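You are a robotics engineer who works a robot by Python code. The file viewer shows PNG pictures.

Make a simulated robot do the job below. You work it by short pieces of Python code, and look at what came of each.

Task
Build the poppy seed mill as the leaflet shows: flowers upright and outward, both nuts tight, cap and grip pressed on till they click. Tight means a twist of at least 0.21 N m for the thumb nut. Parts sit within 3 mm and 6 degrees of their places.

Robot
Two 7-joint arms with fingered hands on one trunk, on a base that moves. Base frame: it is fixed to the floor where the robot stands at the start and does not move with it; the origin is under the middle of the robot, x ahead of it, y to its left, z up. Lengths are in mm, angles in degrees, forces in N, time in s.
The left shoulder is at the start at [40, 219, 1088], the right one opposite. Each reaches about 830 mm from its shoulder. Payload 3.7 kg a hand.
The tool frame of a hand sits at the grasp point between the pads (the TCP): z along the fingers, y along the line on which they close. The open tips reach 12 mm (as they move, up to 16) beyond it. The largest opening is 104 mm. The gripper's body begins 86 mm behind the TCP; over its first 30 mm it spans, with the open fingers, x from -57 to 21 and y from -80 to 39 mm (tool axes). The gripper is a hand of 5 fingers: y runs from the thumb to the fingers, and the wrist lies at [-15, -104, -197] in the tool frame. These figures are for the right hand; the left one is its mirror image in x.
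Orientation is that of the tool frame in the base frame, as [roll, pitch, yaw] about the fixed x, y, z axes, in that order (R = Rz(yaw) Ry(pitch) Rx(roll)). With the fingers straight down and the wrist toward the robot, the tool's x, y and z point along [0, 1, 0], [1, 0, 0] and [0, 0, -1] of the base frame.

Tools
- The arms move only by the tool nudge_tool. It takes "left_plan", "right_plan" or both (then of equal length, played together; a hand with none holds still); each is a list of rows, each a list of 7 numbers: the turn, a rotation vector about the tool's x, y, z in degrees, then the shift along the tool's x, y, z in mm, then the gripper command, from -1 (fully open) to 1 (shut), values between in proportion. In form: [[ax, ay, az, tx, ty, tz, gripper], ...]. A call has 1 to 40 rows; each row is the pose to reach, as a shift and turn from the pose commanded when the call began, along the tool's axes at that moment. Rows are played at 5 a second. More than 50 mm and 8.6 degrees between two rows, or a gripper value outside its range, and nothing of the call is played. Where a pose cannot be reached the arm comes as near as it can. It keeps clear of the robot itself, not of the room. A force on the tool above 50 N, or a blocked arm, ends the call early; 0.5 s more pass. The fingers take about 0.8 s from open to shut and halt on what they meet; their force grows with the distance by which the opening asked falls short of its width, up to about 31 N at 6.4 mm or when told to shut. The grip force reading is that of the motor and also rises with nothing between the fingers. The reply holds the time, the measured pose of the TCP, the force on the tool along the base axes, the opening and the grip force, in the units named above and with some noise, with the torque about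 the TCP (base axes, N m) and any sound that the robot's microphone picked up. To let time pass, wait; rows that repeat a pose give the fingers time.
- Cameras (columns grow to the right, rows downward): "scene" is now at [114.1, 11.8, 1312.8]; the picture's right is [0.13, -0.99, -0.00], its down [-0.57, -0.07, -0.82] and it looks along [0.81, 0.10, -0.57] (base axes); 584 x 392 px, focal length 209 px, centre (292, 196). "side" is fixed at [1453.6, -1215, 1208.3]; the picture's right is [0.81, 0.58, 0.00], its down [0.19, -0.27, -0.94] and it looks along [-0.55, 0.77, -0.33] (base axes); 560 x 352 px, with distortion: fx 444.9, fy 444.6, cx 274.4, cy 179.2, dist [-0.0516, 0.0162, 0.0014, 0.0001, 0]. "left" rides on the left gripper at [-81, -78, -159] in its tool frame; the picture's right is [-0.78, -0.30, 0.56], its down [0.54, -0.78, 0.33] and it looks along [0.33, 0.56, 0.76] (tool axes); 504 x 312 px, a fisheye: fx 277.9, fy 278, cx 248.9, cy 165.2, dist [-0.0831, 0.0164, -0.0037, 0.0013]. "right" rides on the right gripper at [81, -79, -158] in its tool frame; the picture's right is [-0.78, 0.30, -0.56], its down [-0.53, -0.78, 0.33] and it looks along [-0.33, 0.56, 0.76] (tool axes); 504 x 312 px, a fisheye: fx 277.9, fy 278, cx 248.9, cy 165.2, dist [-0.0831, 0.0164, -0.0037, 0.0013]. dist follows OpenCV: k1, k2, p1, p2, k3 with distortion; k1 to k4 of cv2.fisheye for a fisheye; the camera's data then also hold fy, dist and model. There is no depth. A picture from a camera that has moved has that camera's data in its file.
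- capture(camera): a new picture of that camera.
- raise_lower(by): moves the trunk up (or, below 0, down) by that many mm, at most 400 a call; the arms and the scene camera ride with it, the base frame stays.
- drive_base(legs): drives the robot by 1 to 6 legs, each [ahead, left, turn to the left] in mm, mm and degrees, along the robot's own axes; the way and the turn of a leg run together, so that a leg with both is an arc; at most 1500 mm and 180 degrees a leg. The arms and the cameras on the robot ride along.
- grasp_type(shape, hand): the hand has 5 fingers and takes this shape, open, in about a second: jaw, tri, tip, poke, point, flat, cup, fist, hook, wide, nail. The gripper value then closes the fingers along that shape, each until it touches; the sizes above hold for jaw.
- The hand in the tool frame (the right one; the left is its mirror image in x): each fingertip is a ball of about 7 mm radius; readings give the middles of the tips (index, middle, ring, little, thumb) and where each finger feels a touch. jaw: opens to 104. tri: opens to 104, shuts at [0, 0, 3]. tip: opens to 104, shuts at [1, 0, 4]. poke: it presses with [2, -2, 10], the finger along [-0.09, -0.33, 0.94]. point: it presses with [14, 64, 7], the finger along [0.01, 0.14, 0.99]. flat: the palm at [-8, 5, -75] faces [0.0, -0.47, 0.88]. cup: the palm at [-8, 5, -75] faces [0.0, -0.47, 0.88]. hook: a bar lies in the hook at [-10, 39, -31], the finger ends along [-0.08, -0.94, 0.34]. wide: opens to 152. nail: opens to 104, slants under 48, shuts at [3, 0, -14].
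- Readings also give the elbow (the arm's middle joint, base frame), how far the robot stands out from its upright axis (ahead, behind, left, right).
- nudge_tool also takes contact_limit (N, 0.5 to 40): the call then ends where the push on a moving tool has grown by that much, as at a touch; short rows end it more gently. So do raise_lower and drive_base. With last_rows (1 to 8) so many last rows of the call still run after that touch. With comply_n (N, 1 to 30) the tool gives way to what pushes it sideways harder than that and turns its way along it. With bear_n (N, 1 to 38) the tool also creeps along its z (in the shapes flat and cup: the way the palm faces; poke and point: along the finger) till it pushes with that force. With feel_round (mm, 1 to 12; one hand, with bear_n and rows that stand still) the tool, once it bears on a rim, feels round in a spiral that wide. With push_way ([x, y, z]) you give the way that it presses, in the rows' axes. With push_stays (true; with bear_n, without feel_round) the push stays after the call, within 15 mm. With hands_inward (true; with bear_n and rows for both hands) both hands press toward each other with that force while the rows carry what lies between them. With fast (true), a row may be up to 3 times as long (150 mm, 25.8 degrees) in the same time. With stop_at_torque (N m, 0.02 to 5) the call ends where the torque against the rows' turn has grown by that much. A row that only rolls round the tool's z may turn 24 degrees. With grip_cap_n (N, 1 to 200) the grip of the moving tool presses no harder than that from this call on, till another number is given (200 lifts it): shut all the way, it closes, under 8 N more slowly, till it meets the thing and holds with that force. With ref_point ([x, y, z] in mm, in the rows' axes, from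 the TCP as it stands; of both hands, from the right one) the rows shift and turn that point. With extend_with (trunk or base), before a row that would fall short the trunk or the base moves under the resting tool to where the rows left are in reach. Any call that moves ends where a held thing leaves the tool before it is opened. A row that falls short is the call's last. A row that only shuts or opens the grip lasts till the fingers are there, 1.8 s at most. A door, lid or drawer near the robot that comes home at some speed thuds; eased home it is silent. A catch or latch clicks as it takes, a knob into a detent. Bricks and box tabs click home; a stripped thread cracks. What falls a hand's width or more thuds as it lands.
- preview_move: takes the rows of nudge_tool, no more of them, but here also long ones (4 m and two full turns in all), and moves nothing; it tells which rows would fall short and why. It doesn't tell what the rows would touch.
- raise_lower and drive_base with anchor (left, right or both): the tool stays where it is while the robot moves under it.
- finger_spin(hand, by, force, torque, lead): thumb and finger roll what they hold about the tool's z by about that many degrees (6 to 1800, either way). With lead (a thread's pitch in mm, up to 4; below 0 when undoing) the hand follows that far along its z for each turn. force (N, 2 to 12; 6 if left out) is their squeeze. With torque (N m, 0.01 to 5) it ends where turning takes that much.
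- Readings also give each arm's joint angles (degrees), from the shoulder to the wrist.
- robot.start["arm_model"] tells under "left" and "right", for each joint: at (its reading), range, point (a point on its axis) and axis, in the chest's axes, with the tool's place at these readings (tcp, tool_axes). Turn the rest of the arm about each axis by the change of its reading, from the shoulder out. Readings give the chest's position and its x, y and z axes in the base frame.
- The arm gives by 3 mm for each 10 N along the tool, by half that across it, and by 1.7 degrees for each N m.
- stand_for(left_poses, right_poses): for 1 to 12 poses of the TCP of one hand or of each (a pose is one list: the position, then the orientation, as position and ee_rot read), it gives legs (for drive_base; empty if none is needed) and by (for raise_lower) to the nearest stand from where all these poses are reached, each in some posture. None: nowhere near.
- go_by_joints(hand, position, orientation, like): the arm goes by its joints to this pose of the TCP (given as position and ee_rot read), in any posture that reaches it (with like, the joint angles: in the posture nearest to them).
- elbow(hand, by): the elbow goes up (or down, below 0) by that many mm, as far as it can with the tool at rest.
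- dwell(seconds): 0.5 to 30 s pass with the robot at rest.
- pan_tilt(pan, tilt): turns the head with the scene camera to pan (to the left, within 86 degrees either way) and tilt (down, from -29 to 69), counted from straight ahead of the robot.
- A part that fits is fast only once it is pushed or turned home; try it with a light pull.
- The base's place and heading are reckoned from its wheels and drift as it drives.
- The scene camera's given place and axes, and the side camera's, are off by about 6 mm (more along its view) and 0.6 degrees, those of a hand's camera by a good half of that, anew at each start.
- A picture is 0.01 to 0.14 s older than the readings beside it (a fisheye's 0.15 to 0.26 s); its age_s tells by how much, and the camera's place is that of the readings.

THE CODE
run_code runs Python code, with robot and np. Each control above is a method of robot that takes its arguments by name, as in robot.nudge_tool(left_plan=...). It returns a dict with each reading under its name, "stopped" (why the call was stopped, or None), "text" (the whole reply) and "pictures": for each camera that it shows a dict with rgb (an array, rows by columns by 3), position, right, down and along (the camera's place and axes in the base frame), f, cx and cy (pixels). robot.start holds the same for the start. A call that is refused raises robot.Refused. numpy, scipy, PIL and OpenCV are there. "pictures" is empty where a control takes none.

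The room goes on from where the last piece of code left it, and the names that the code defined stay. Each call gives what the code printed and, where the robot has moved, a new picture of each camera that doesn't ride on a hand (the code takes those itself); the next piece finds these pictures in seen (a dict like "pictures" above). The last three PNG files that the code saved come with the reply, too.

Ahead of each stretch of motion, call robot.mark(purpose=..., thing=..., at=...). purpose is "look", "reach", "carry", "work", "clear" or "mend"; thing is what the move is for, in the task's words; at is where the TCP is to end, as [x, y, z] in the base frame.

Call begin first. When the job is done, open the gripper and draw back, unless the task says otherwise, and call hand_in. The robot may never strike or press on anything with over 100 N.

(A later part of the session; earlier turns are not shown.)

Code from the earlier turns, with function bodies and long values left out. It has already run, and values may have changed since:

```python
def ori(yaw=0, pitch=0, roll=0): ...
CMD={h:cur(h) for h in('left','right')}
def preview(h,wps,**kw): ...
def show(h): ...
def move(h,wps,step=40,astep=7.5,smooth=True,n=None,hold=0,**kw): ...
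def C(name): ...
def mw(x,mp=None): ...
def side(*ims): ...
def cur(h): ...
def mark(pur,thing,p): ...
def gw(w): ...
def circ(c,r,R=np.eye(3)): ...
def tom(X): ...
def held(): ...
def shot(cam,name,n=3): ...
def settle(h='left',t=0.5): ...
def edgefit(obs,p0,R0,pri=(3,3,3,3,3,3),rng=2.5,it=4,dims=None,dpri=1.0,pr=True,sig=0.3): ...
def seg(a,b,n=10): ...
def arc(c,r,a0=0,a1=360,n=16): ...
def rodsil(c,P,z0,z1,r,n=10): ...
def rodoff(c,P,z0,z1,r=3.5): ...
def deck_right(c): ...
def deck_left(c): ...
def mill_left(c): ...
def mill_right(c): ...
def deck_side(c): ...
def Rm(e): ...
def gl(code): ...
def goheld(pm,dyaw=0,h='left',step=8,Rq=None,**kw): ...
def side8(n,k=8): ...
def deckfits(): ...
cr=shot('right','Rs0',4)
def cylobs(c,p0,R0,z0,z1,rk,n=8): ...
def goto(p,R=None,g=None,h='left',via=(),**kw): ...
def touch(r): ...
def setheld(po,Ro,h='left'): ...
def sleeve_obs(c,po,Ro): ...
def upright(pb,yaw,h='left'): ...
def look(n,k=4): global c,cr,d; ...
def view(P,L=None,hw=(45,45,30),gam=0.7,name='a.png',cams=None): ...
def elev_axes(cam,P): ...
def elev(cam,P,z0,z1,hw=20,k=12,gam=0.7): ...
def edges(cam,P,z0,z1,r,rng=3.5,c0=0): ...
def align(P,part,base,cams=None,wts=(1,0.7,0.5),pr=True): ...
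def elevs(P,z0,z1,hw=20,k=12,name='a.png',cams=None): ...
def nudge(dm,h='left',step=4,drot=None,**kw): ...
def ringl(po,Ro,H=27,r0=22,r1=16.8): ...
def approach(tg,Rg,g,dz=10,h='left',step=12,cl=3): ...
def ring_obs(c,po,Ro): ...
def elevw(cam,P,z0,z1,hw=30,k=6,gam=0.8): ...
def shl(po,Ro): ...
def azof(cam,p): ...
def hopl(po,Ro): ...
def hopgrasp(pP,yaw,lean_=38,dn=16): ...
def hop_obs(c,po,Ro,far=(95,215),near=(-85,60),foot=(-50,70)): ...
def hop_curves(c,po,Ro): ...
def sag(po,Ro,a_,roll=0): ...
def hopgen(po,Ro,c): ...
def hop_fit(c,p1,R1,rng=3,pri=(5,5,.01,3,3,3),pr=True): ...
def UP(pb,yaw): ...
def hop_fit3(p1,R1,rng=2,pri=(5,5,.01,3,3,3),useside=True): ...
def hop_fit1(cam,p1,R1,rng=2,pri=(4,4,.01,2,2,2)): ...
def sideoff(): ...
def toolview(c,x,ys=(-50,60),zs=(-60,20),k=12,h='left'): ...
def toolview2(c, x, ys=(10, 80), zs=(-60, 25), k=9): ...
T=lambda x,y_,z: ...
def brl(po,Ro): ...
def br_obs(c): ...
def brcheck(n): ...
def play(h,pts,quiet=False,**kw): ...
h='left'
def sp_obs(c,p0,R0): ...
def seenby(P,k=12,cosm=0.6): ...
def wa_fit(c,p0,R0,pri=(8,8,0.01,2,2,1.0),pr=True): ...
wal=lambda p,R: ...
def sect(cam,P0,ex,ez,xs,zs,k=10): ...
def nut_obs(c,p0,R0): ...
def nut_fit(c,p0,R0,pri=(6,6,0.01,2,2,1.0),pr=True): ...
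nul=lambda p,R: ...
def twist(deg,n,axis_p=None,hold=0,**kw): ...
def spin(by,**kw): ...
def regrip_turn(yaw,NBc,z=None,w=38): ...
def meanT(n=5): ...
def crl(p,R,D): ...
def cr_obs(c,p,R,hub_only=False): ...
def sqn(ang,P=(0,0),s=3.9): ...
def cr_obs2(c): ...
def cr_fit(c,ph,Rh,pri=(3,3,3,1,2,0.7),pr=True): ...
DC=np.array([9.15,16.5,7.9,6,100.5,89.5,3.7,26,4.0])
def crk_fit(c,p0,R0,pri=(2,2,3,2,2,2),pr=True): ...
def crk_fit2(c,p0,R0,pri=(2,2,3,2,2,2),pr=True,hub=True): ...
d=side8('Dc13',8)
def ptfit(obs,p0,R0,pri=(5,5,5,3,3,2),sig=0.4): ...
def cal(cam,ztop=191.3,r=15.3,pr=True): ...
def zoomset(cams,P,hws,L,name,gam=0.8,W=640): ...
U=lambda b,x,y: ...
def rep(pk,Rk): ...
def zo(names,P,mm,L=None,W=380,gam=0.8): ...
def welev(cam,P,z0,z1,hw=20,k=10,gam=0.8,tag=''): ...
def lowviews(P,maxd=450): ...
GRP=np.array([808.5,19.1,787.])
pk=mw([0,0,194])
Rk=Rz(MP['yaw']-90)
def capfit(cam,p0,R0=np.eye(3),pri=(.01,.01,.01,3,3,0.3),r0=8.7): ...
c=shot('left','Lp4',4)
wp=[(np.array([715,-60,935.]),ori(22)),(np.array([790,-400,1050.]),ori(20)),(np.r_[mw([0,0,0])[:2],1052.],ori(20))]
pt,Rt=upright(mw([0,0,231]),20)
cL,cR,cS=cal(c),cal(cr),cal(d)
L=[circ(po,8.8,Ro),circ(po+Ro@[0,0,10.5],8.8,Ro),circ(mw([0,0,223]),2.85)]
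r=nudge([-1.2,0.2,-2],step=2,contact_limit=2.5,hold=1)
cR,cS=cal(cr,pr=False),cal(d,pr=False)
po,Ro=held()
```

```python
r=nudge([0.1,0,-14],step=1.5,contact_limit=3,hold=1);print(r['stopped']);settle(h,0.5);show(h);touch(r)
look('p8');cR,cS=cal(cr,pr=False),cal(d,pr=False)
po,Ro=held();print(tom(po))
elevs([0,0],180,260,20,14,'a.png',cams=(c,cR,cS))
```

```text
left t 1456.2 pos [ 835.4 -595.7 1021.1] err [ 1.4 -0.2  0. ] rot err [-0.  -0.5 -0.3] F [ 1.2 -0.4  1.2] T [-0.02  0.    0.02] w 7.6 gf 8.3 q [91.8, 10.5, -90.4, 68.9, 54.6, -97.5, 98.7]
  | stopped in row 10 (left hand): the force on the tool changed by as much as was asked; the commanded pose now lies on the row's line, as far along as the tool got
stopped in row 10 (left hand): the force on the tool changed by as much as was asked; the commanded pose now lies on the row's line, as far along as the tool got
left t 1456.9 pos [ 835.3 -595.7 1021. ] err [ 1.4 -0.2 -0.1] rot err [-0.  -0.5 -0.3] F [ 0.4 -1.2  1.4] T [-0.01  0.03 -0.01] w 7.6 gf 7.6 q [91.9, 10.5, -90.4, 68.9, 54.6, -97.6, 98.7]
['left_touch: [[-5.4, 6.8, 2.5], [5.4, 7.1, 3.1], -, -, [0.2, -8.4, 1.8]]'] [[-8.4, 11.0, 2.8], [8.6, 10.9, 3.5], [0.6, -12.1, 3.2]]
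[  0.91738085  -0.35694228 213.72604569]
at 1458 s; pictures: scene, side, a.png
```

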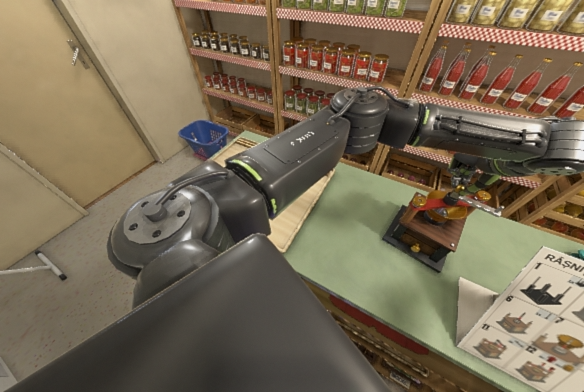

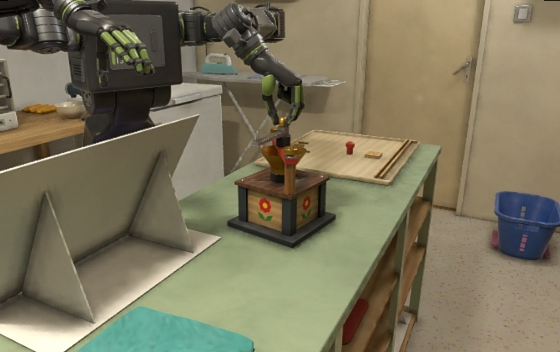

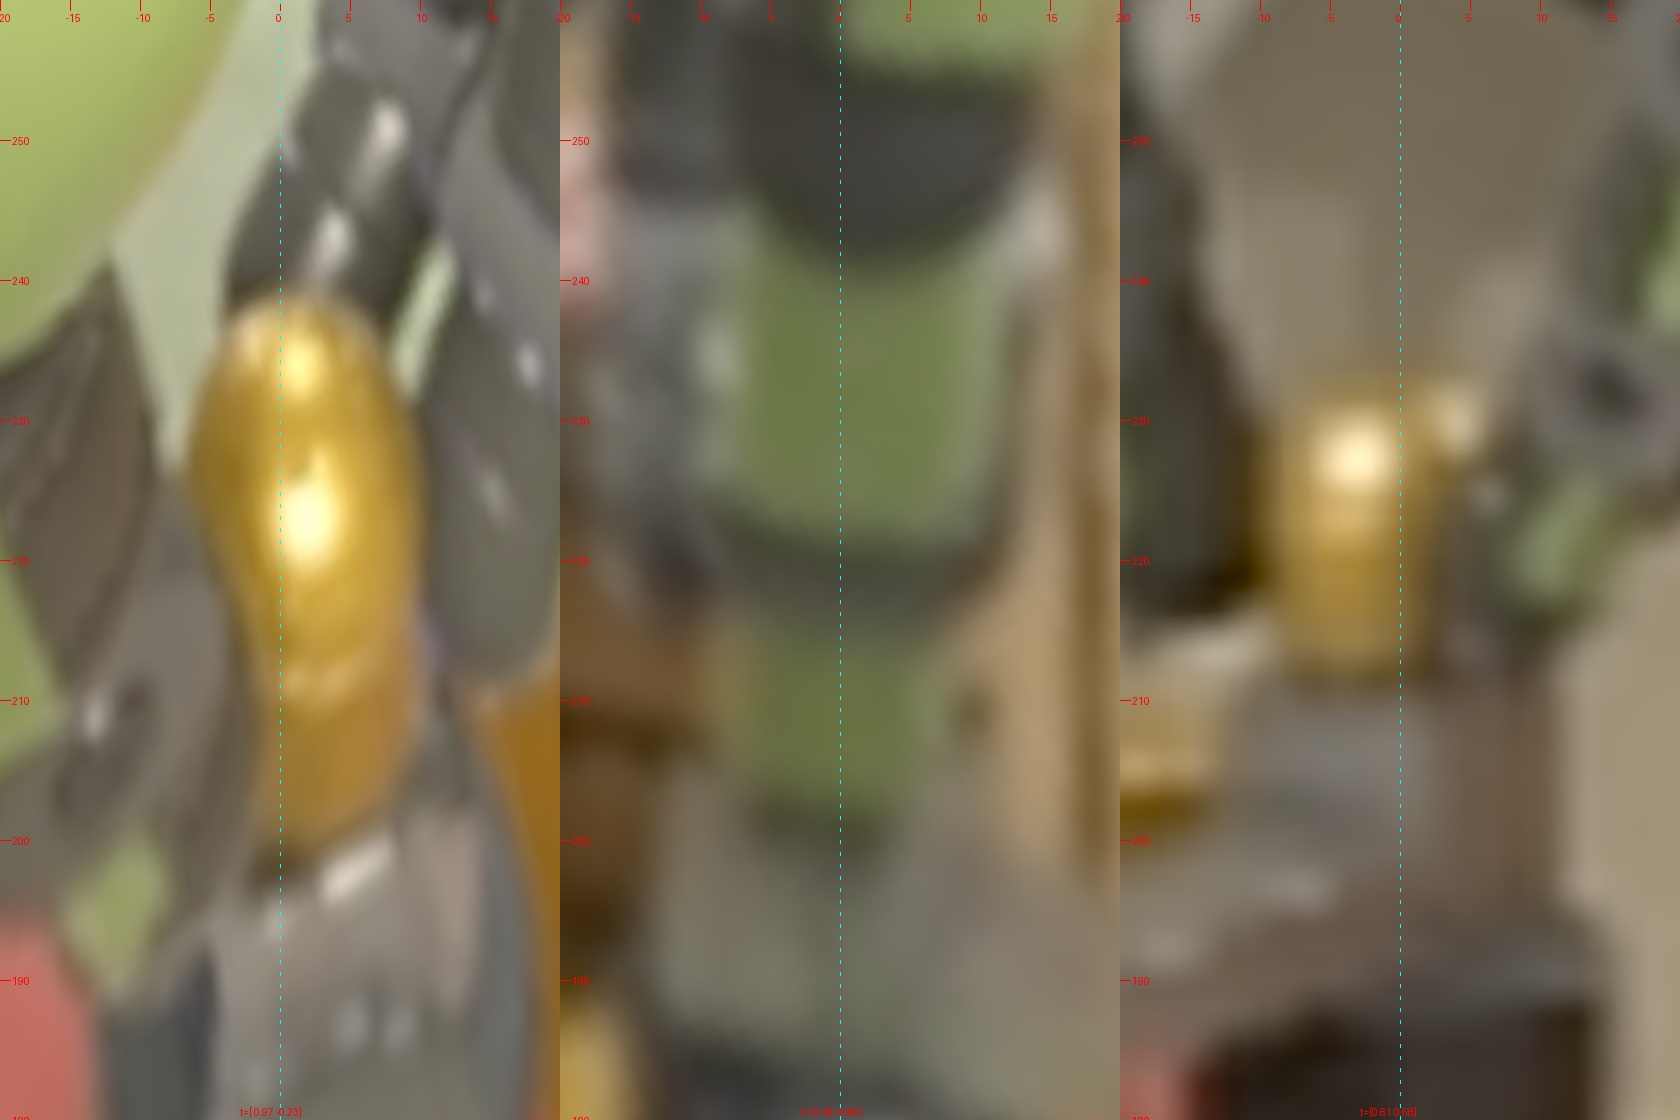

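```python
mark('work','cap',cur(h)[0]-[0,0,2])
p,R=CMD[h]
r=play(h,[(p,R,1)]*8,bear_n=12,grip_cap_n=14);print(r['text']);touch(r)
look('p9');cR,cS=cal(cr,pr=False),cal(d,pr=False)
po,Ro=held();print(tom(po))
elevs([0,0],180,260,20,14,'a.png',cams=(c,cR,cS))
```

```text
left t 1460.2 pos [ 835.1 -595.9 1018.4] err [0. 0. 0.] rot err [0. 0. 0.] F [-0.1 -0.6 11.7] T [ 0.01 -0.01  0.  ] w 9.6 gf 14.2 q [91.3, 10.4, -90.4, 68.6, 54.0, -97.1, 98.7]
  | heard: snap
t: 1460.2
left_position: [925.2, -445.8, 1019.8]
left_ee_rot: [179.1, -0.1, 119.9]
left_wrist_force: [0.0, -0.6, 11.7]
left_mean force: [1.11, -0.23, 9.05]
left_wrist_torque: [0.01, -0.01, 0.0]
left_grip_width: 9.6
left_gripper_force: 14.2
left_shape: tri
left_fingertips: [[-9.2, 9.3, 3.3], [10.2, 9.1, 3.0], [24.4, -4.1, -63.8], [36.8, -6.3, -69.3], [-0.2, -11.3, 3.9]]
left_touch: [[-5.9, 7.2, 3.1], [5.8, 6.0, 5.0], -, -, [-0.1, -8.1, 1.7]]
left_joint angles: [91.3, 10.4, -90.4, 68.6, 54.0, -97.1, 98.7]
left_elbow: [711.5, -212.3, 1213.5]
right_position: [711.2, -675.6, 1118.9]
right_ee_rot: [165.2, 0.1, 102.9]
right_wrist_force: [-1.0, 0.7, 0.0]
right_mean force: [0.08, 0.06, 0.09]
right_wrist_torque: [0.01, 0.02, -0.02]
right_grip_width: 95.6
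right_gripper_force: 0.1
right_shape: jaw
right_fingertips: [[5.7, 58.3, 2.7], [-11.9, 59.3, 3.5], [-28.4, 58.9, 0.6], [-43.3, 55.8, -18.3], [-0.3, -58.3, 1.1]]
right_joint angles: [108.6, 69.4, -93.8, 128.0, -108.6, 54.5, -138.1]
right_elbow: [353.0, -913.4, 1247.2]
left joints allow a turn about the tool's z of: [140.0, -40.0]
trunk travel left (down, up): [-443.0, 28.0]
robot x, y, heading: [308.7, -383.9, -13.1]
stands out: [659.0, 312.0, 320.0, 576.0]
chest position: [307.5, -384.8, 1205.9]
chest axes: [[0.9739, -0.2271, -0.0013], [0.2271, 0.9739, 0.0015], [0.0009, -0.0018, 1.0]]
head pan, tilt: [51.9, 49.9]
heard: snap
['left_touch: [[-5.9, 7.2, 3.1], [5.8, 6.0, 5.0], -, -, [-0.1, -8.1, 1.7]]'] [[-9.2, 9.3, 3.3], [10.2, 9.1, 3.0], [-0.2, -11.3, 3.9]]
[  0.63413639  -0.72911381 211.10743655]
at 1461 s; pictures: scene, side, a.png
```

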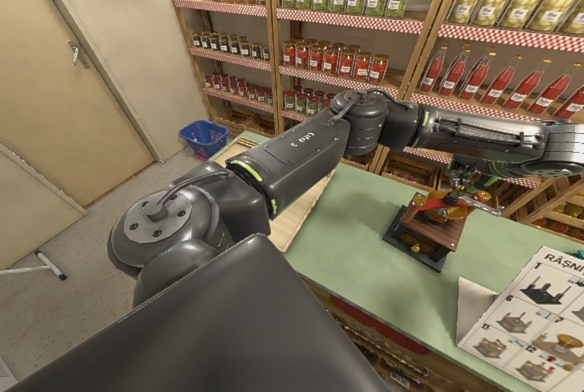

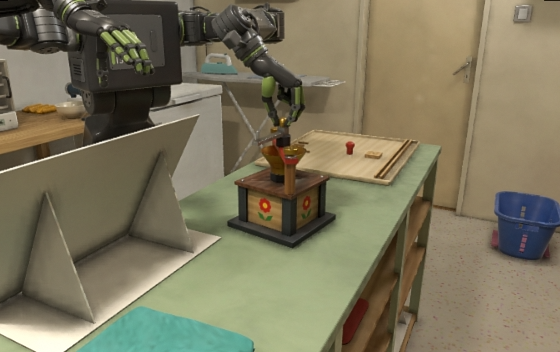

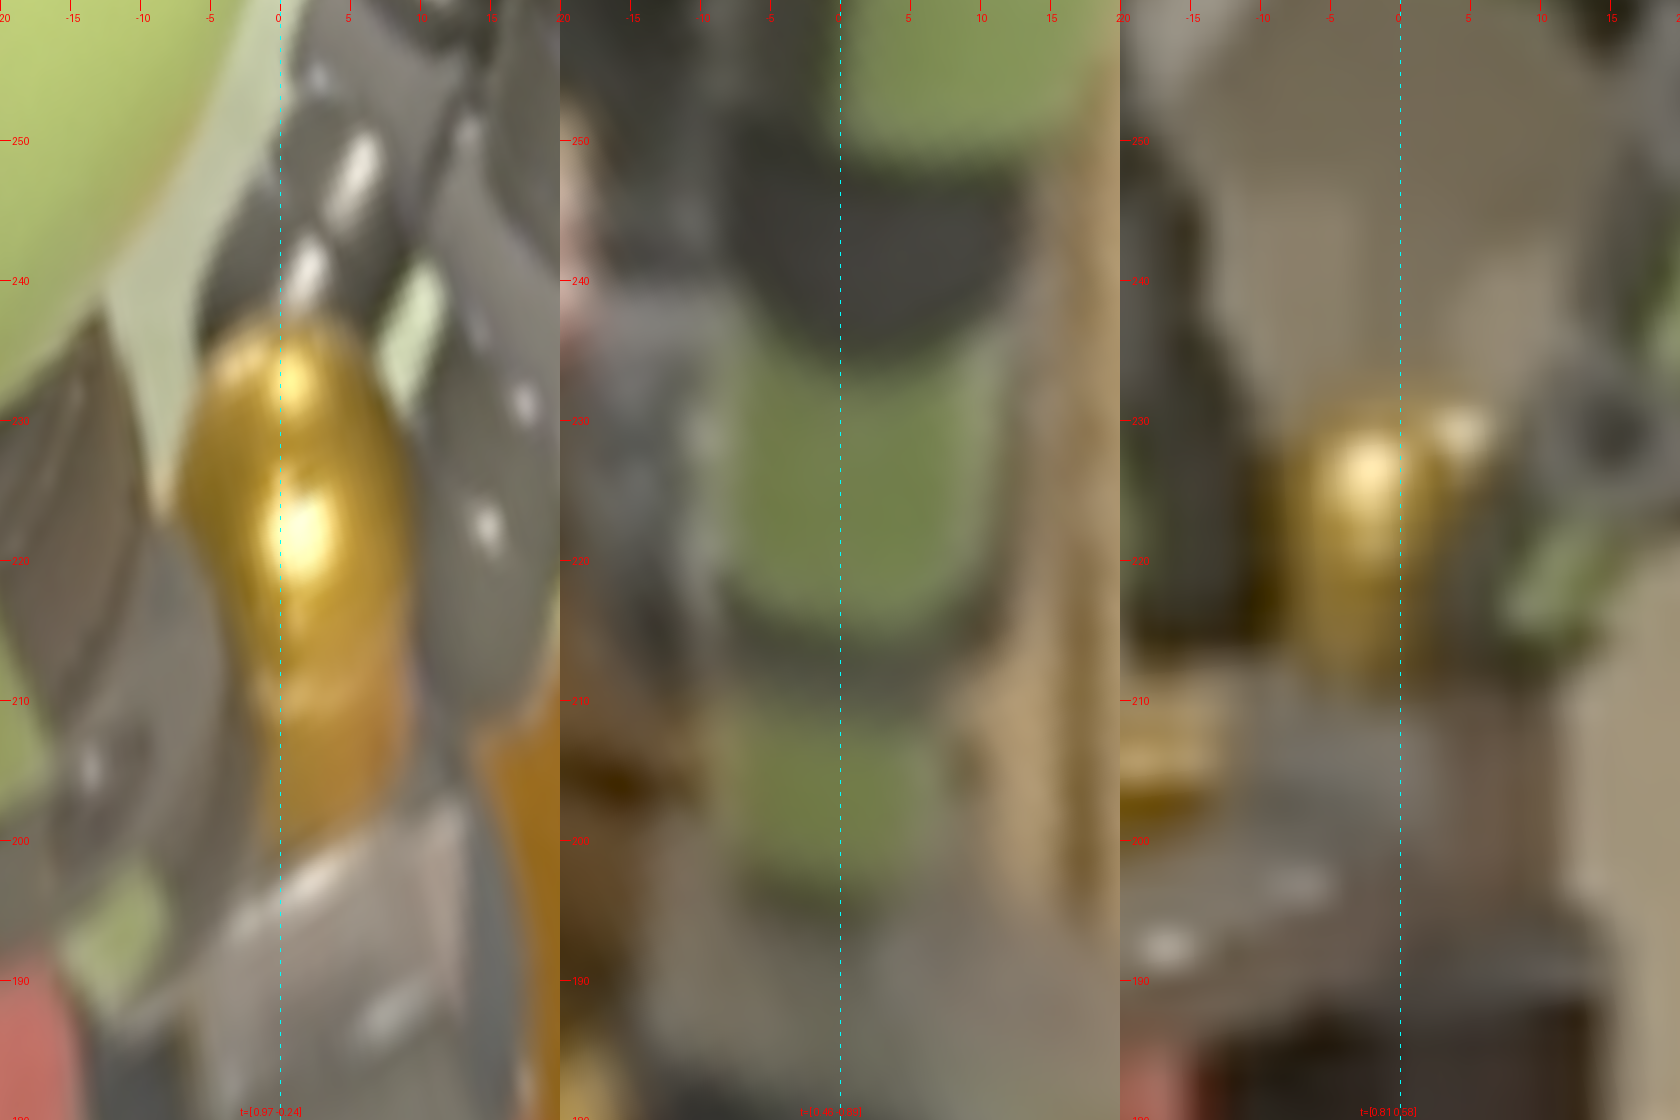

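```python
p,R=CMD[h]
r=play(h,[(p+[0,0,z_],R,1) for z_ in (1.5,3,4,5,5,5,5,5)],contact_limit=16);print([l for l in r['text'].split('\n') if 'mean' in l or 'heard' in l]);touch(r)
look('p10');cR,cS=cal(cr,pr=False),cal(d,pr=False)
po,Ro=held();print(tom(po))
elevs([0,0],180,260,20,14,'a.png',cams=(c,cR,cS))
```

```text
left t 1465.1 pos [ 835.8 -595.7 1017.7] err [ 0.7  0.3 -5.7] rot err [ 0.2  0.1 -0. ] F [-0.5 -0.   4.6] T [0.04 0.01 0.05] w 9.2 gf 14.0 q [91.4, 10.3, -90.3, 68.5, 54.1, -97.4, 98.6]
['left_mean force: [-0.02, 0.73, 4.59]', 'right_mean force: [-0.06, 0.16, -0.23]']
['left_touch: [[-6.3, 7.5, 2.5], [5.6, 7.4, 5.9], -, -, [0.7, -7.7, 1.6]]'] [[-9.2, 9.3, 3.3], [9.2, 10.1, 3.1], [-0.2, -11.3, 3.9]]
[  1.35195582  -0.22696875 210.46642302]
at 1466 s; pictures: scene, side, a.png
```

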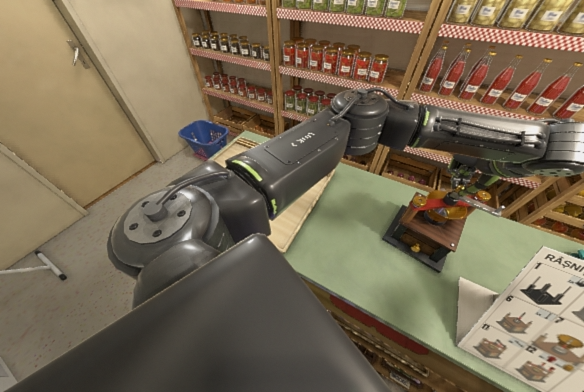

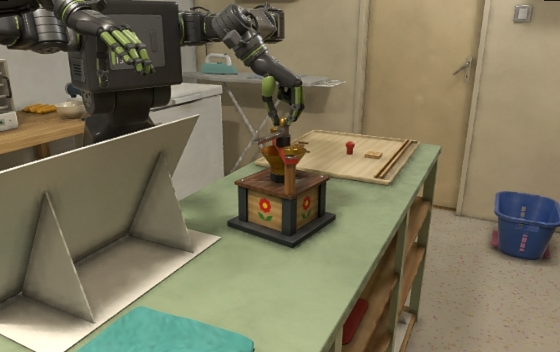

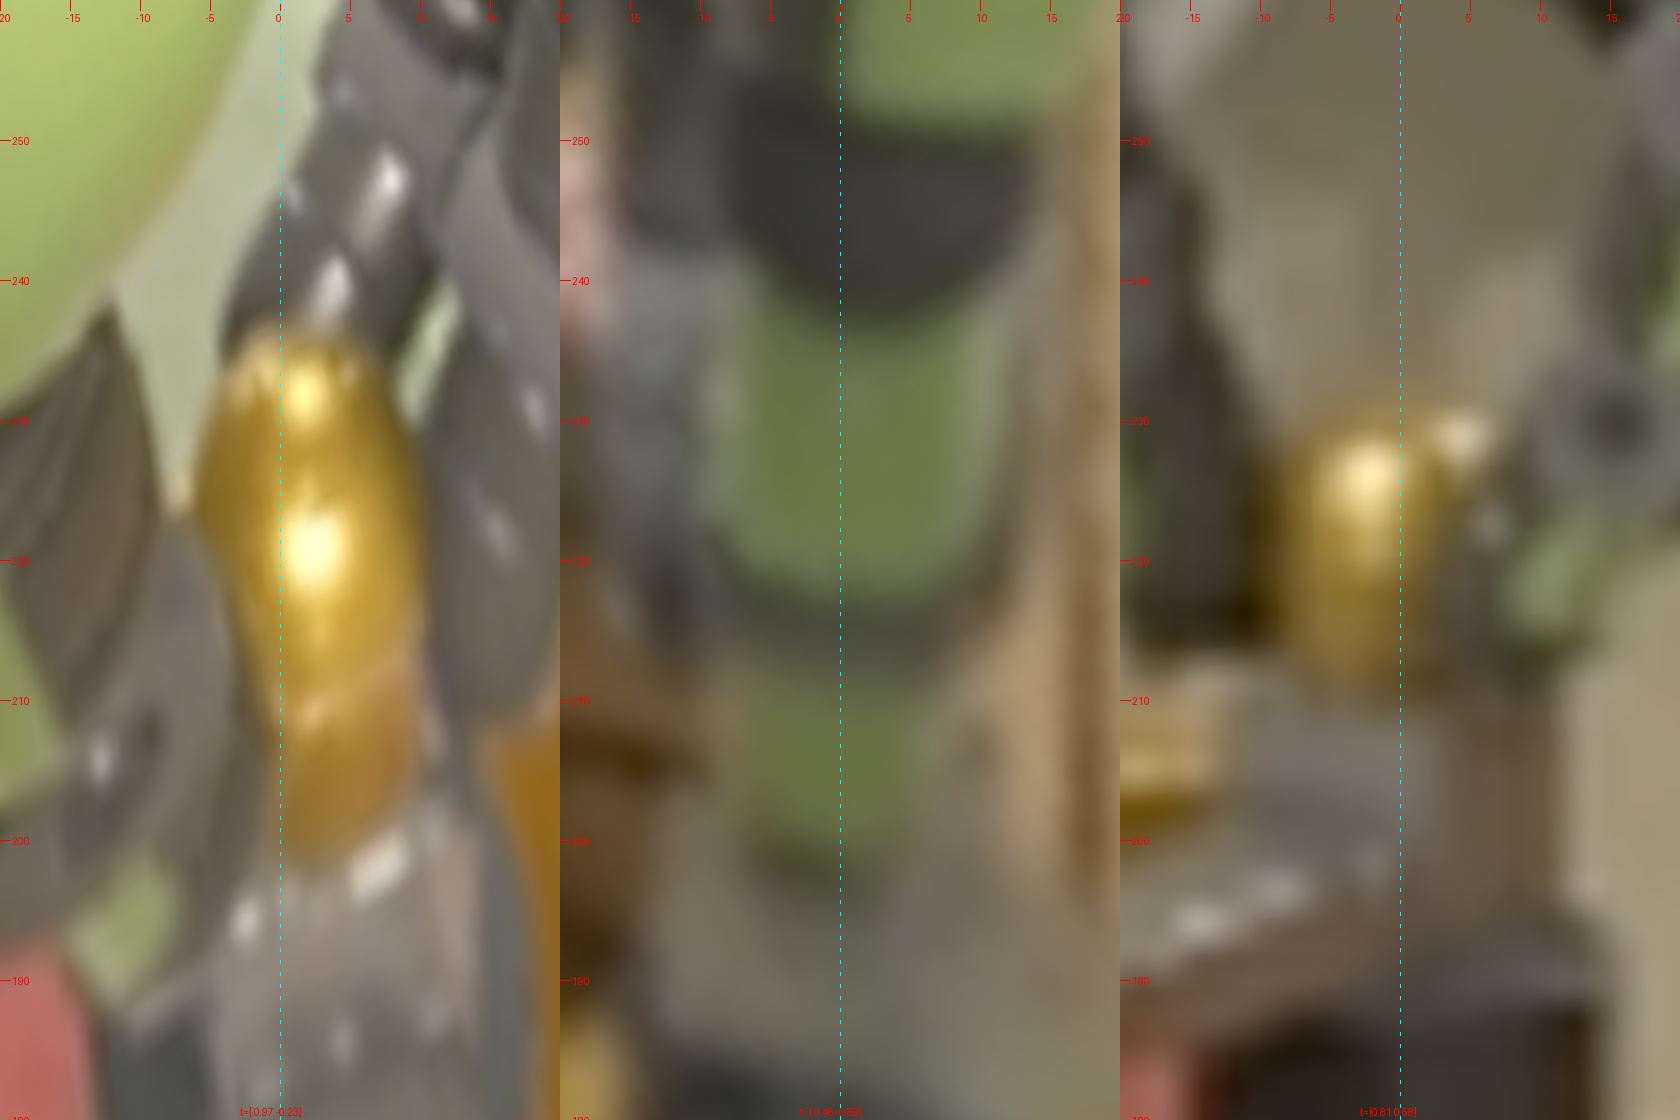

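```python
p,R=CMD[h]
r=play(h,[(p+[0,0,z_],R,1) for z_ in (1.5,3,4,4.5,4.5,4.5,4.5,4.5)],contact_limit=9);print([l for l in r['text'].split('\n') if 'mean' in l or 'heard' in l]);touch(r)
look('p11');cR,cS=cal(cr,pr=False),cal(d,pr=False)
po,Ro=held();print(tom(po))
elevs([0,0],180,260,20,14,'a.png',cams=(c,cR,cS))
```

```text
left t 1470.1 pos [ 835.8 -596.3 1021.2] err [ 0.7 -0.4 -6.7] rot err [0.2 0.3 0. ] F [ 0.7 -0.1 -4. ] T [-0.01 -0.03 -0.01] w 10.0 gf 13.9 q [91.7, 10.5, -90.1, 68.8, 54.3, -97.7, 98.5]
['left_mean force: [0.61, -0.14, -3.06]', 'right_mean force: [0.0, 0.09, -0.27]']
['left_touch: [[-6.8, 7.1, 2.9], [6.4, 7.0, 4.0], -, -, [0.1, -7.1, 1.2]]'] [[-9.2, 9.3, 3.3], [9.2, 10.1, 3.1], [0.3, -12.2, 2.3]]
[  1.49498104  -0.83582374 213.94608899]
at 1471 s; pictures: scene, side, a.png
```

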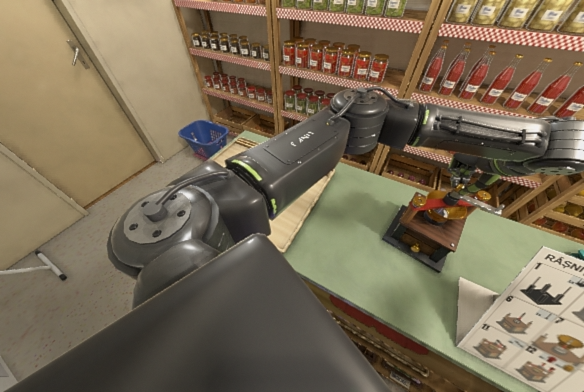

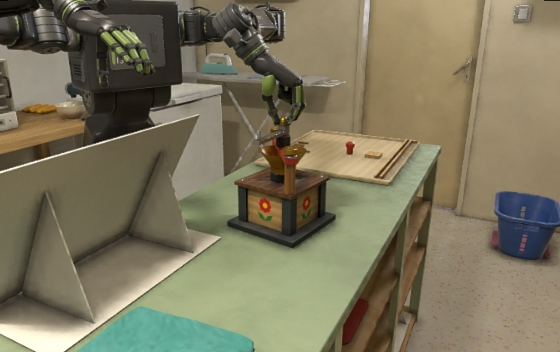

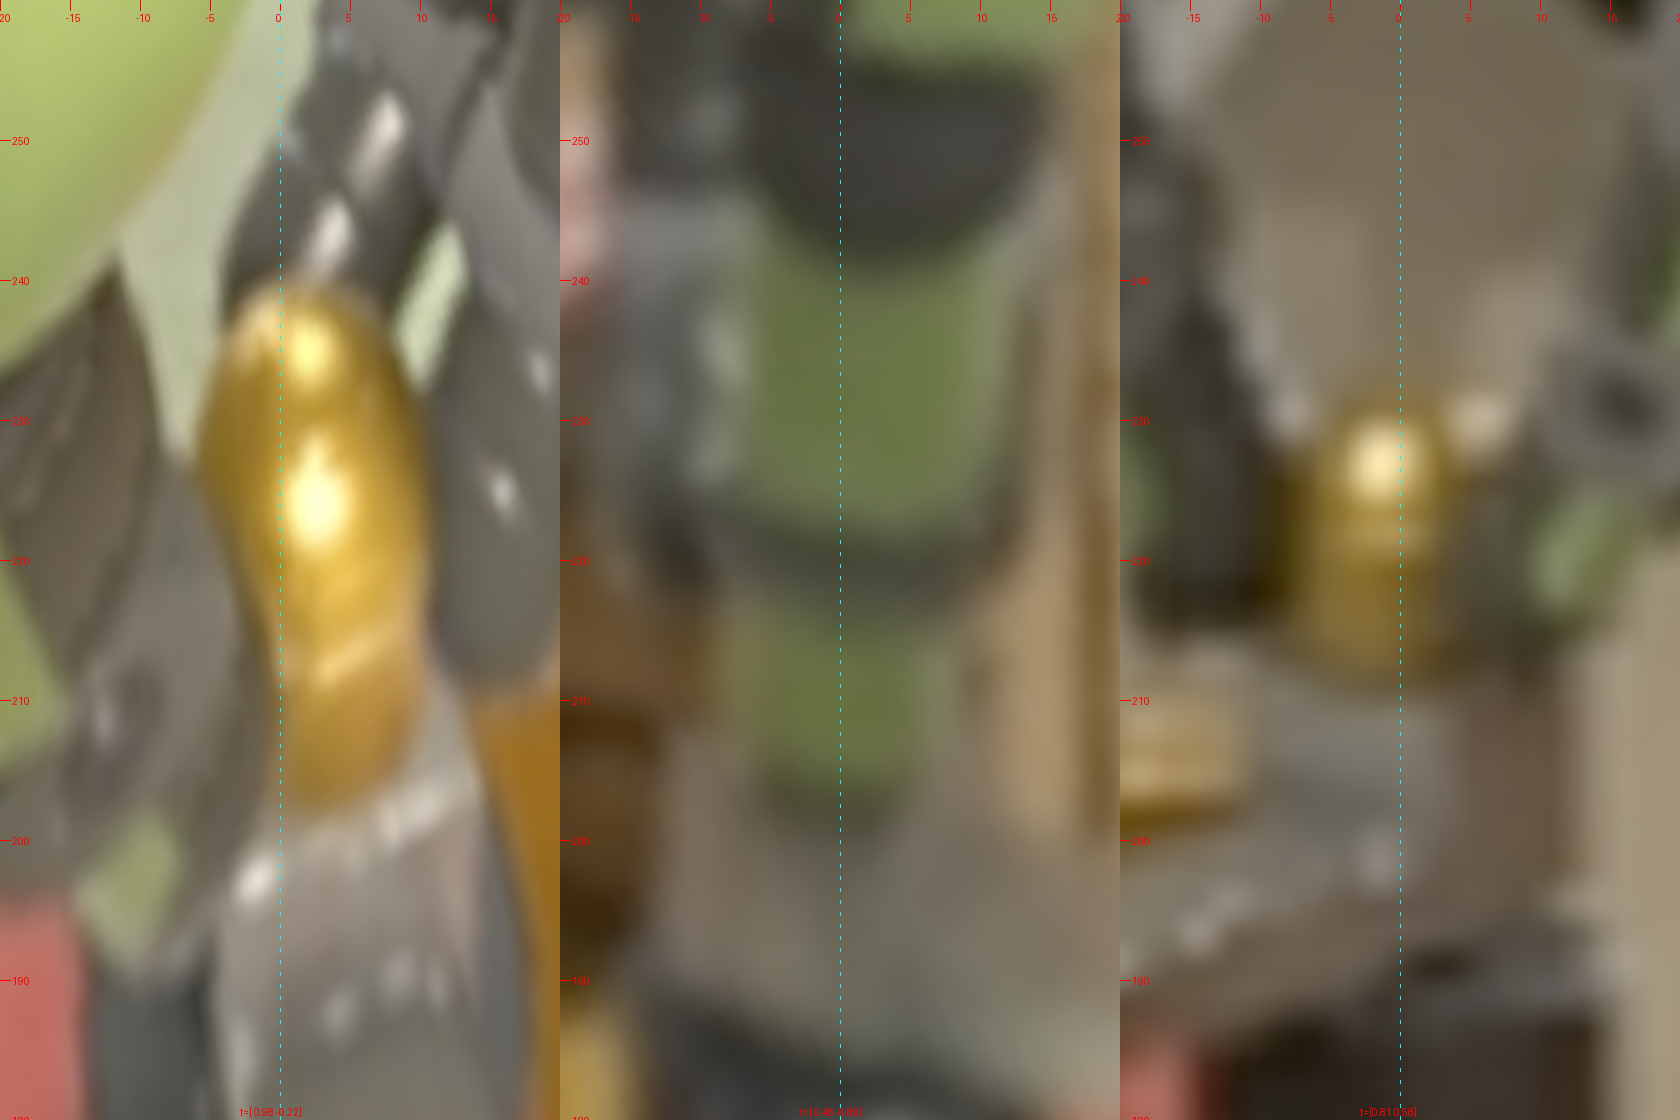

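```python
p,R=CMD[h];mark('clear','cap',cur(h)[0]+[0,0,35])
r=play(h,[(p+[0,0,-2],R,1),(p+[0,0,-3.5],R,1),(p+[0,0,-3.5],R,gw(24)),(p+[0,0,-3],R,gw(34))],quiet=True);touch(r)
r=move(h,[(p+[0,0,34],R,gw(46))],step=10,contact_limit=3);print(r['stopped'])
look('p12');cR,cS=cal(cr,pr=False),cal(d,pr=False)
elevs([0,0],170,250,20,12,'a.png',cams=(c,cR,cS))
bs=zoomset([c,cR,cS],mw([0,-45,205]),[90,60,36],crl(pk,Rk,DC),'b.png')
wp=[(np.array([815,-400,1052.]),ori(15),gw(56)),(np.array([808,-80,930.]),ori(12),gw(60)),(GRP+[0,0,85],ori(12),gw(60))]
r=preview(h,wp,step=42,astep=8)
```

```text
[] [[-7.8, 24.2, 4.1], [8.5, 23.9, 4.0], [-0.4, -23.2, 3.0]]
left t 1475.6 pos [ 834.7 -595.1 1055.4] err [-0.4  0.8 -6.6] rot err [ 0.1  0.3 -0.1] F [ 0.4  1.  -0.4] T [-0.02 -0.01  0.04] w 45.5 gf 0.2 q [94.4, 10.2, -87.8, 68.1, 55.4, -100.3, 96.1]
None
16 rows: every row is in reach
left fingertips at the last pose, as now bent (base frame): [[819.0, 160.0, 862.0], [813.0, 175.0, 862.0], [773.0, 176.0, 921.0], [768.0, 186.0, 927.0], [760.0, 144.0, 863.0]]
at 1479 s; pictures: scene, side, a.png, b.png
```

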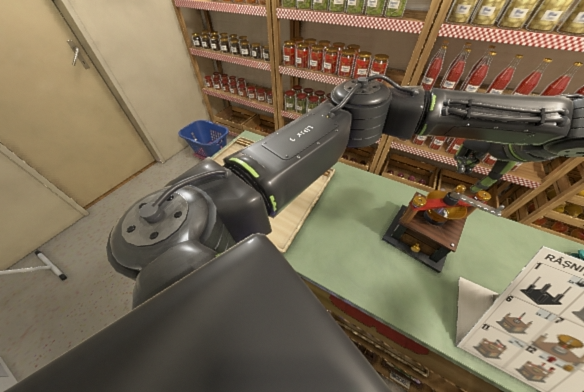

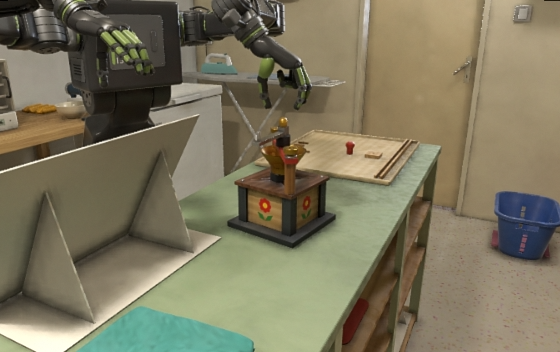

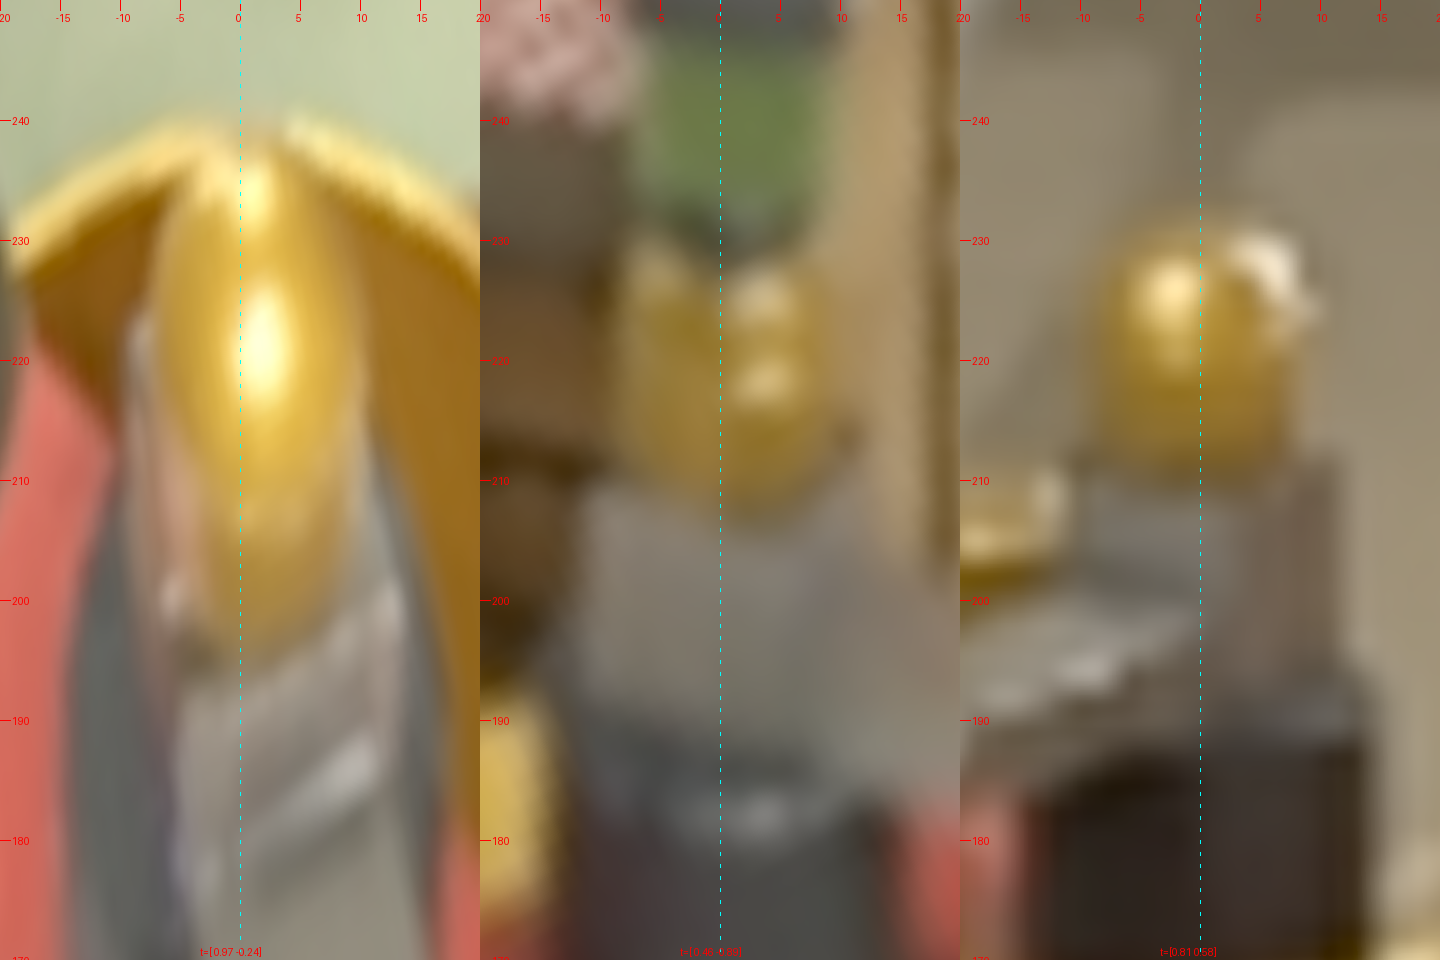

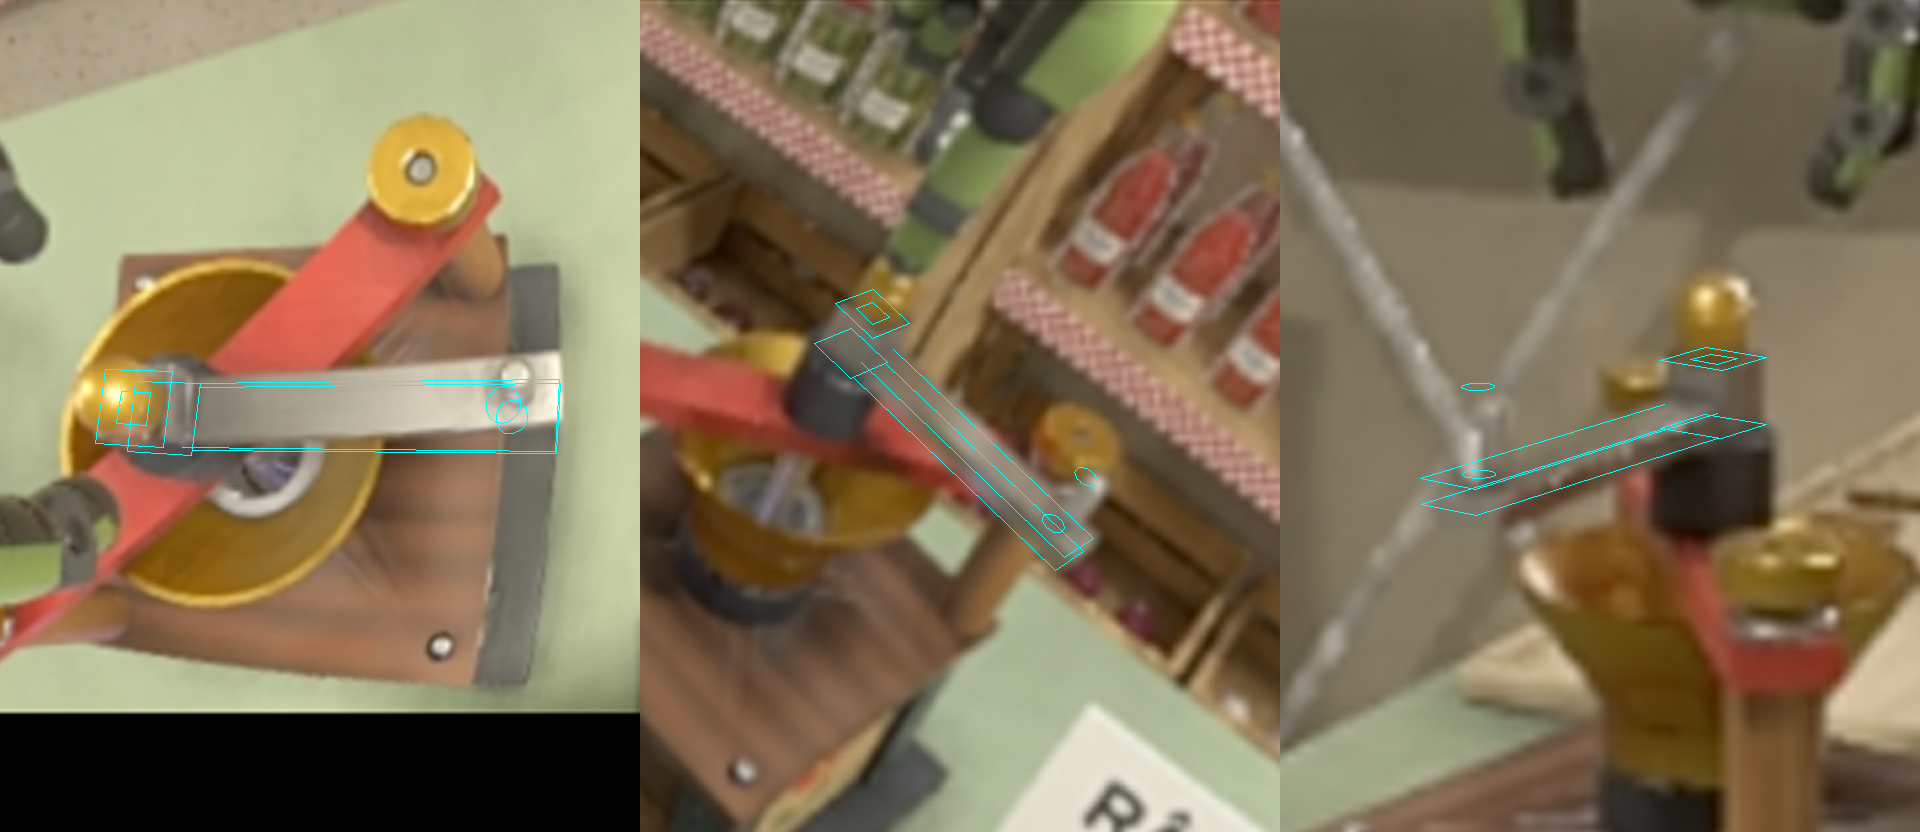

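```python
cL=cal(c)
b0=zoomset([cL,cR,cS],mw([4,-89,205]),[28,14,10],[],'b.png')
PINCAMS=(cL,cR,cS)
mark('reach','grip',GRP+[0,0,38])
r=move(h,wp,step=42,astep=8)
c=shot('left','Lg0',4)
side(*[welev(x,GRP[:2],770,850,22,7,tag=str(i)) for i,x in enumerate([c,C('Lp0'),C('Lp1'),C('Lp4'),C('Lc11'),C('Lw16')])]).save('a.png')
im,b_=zo([c,'Lp0'],GRP+[0,0,22],35,L=[circ(GRP,10),circ(GRP+[0,0,37],14.3),circ(GRP+[0,0,41],8)],W=600);im.save('c.png')
```

```text
edgefit [ 0.   -0.   -0.    0.26 -1.79 -0.14] dims [15.83] sd [0.01 0.01 0.01 0.41 0.86 1.87 0.15] mean res [-0.08, 0.21, 0.15, 0.09, 0.52]
left t 1483.1 pos [804.4  19.8 864.1] err [-4.1  0.7 -7.9] rot err [0.  0.5 0.3] F [-0.1  0.6 -0.5] T [ 0.    0.   -0.01] w 58.7 gf 0.1 q [72.9, 99.8, -103.0, 93.5, 57.7, -31.4, 53.1]
at 1484 s; pictures: scene, side, b.png, a.png, c.png
```

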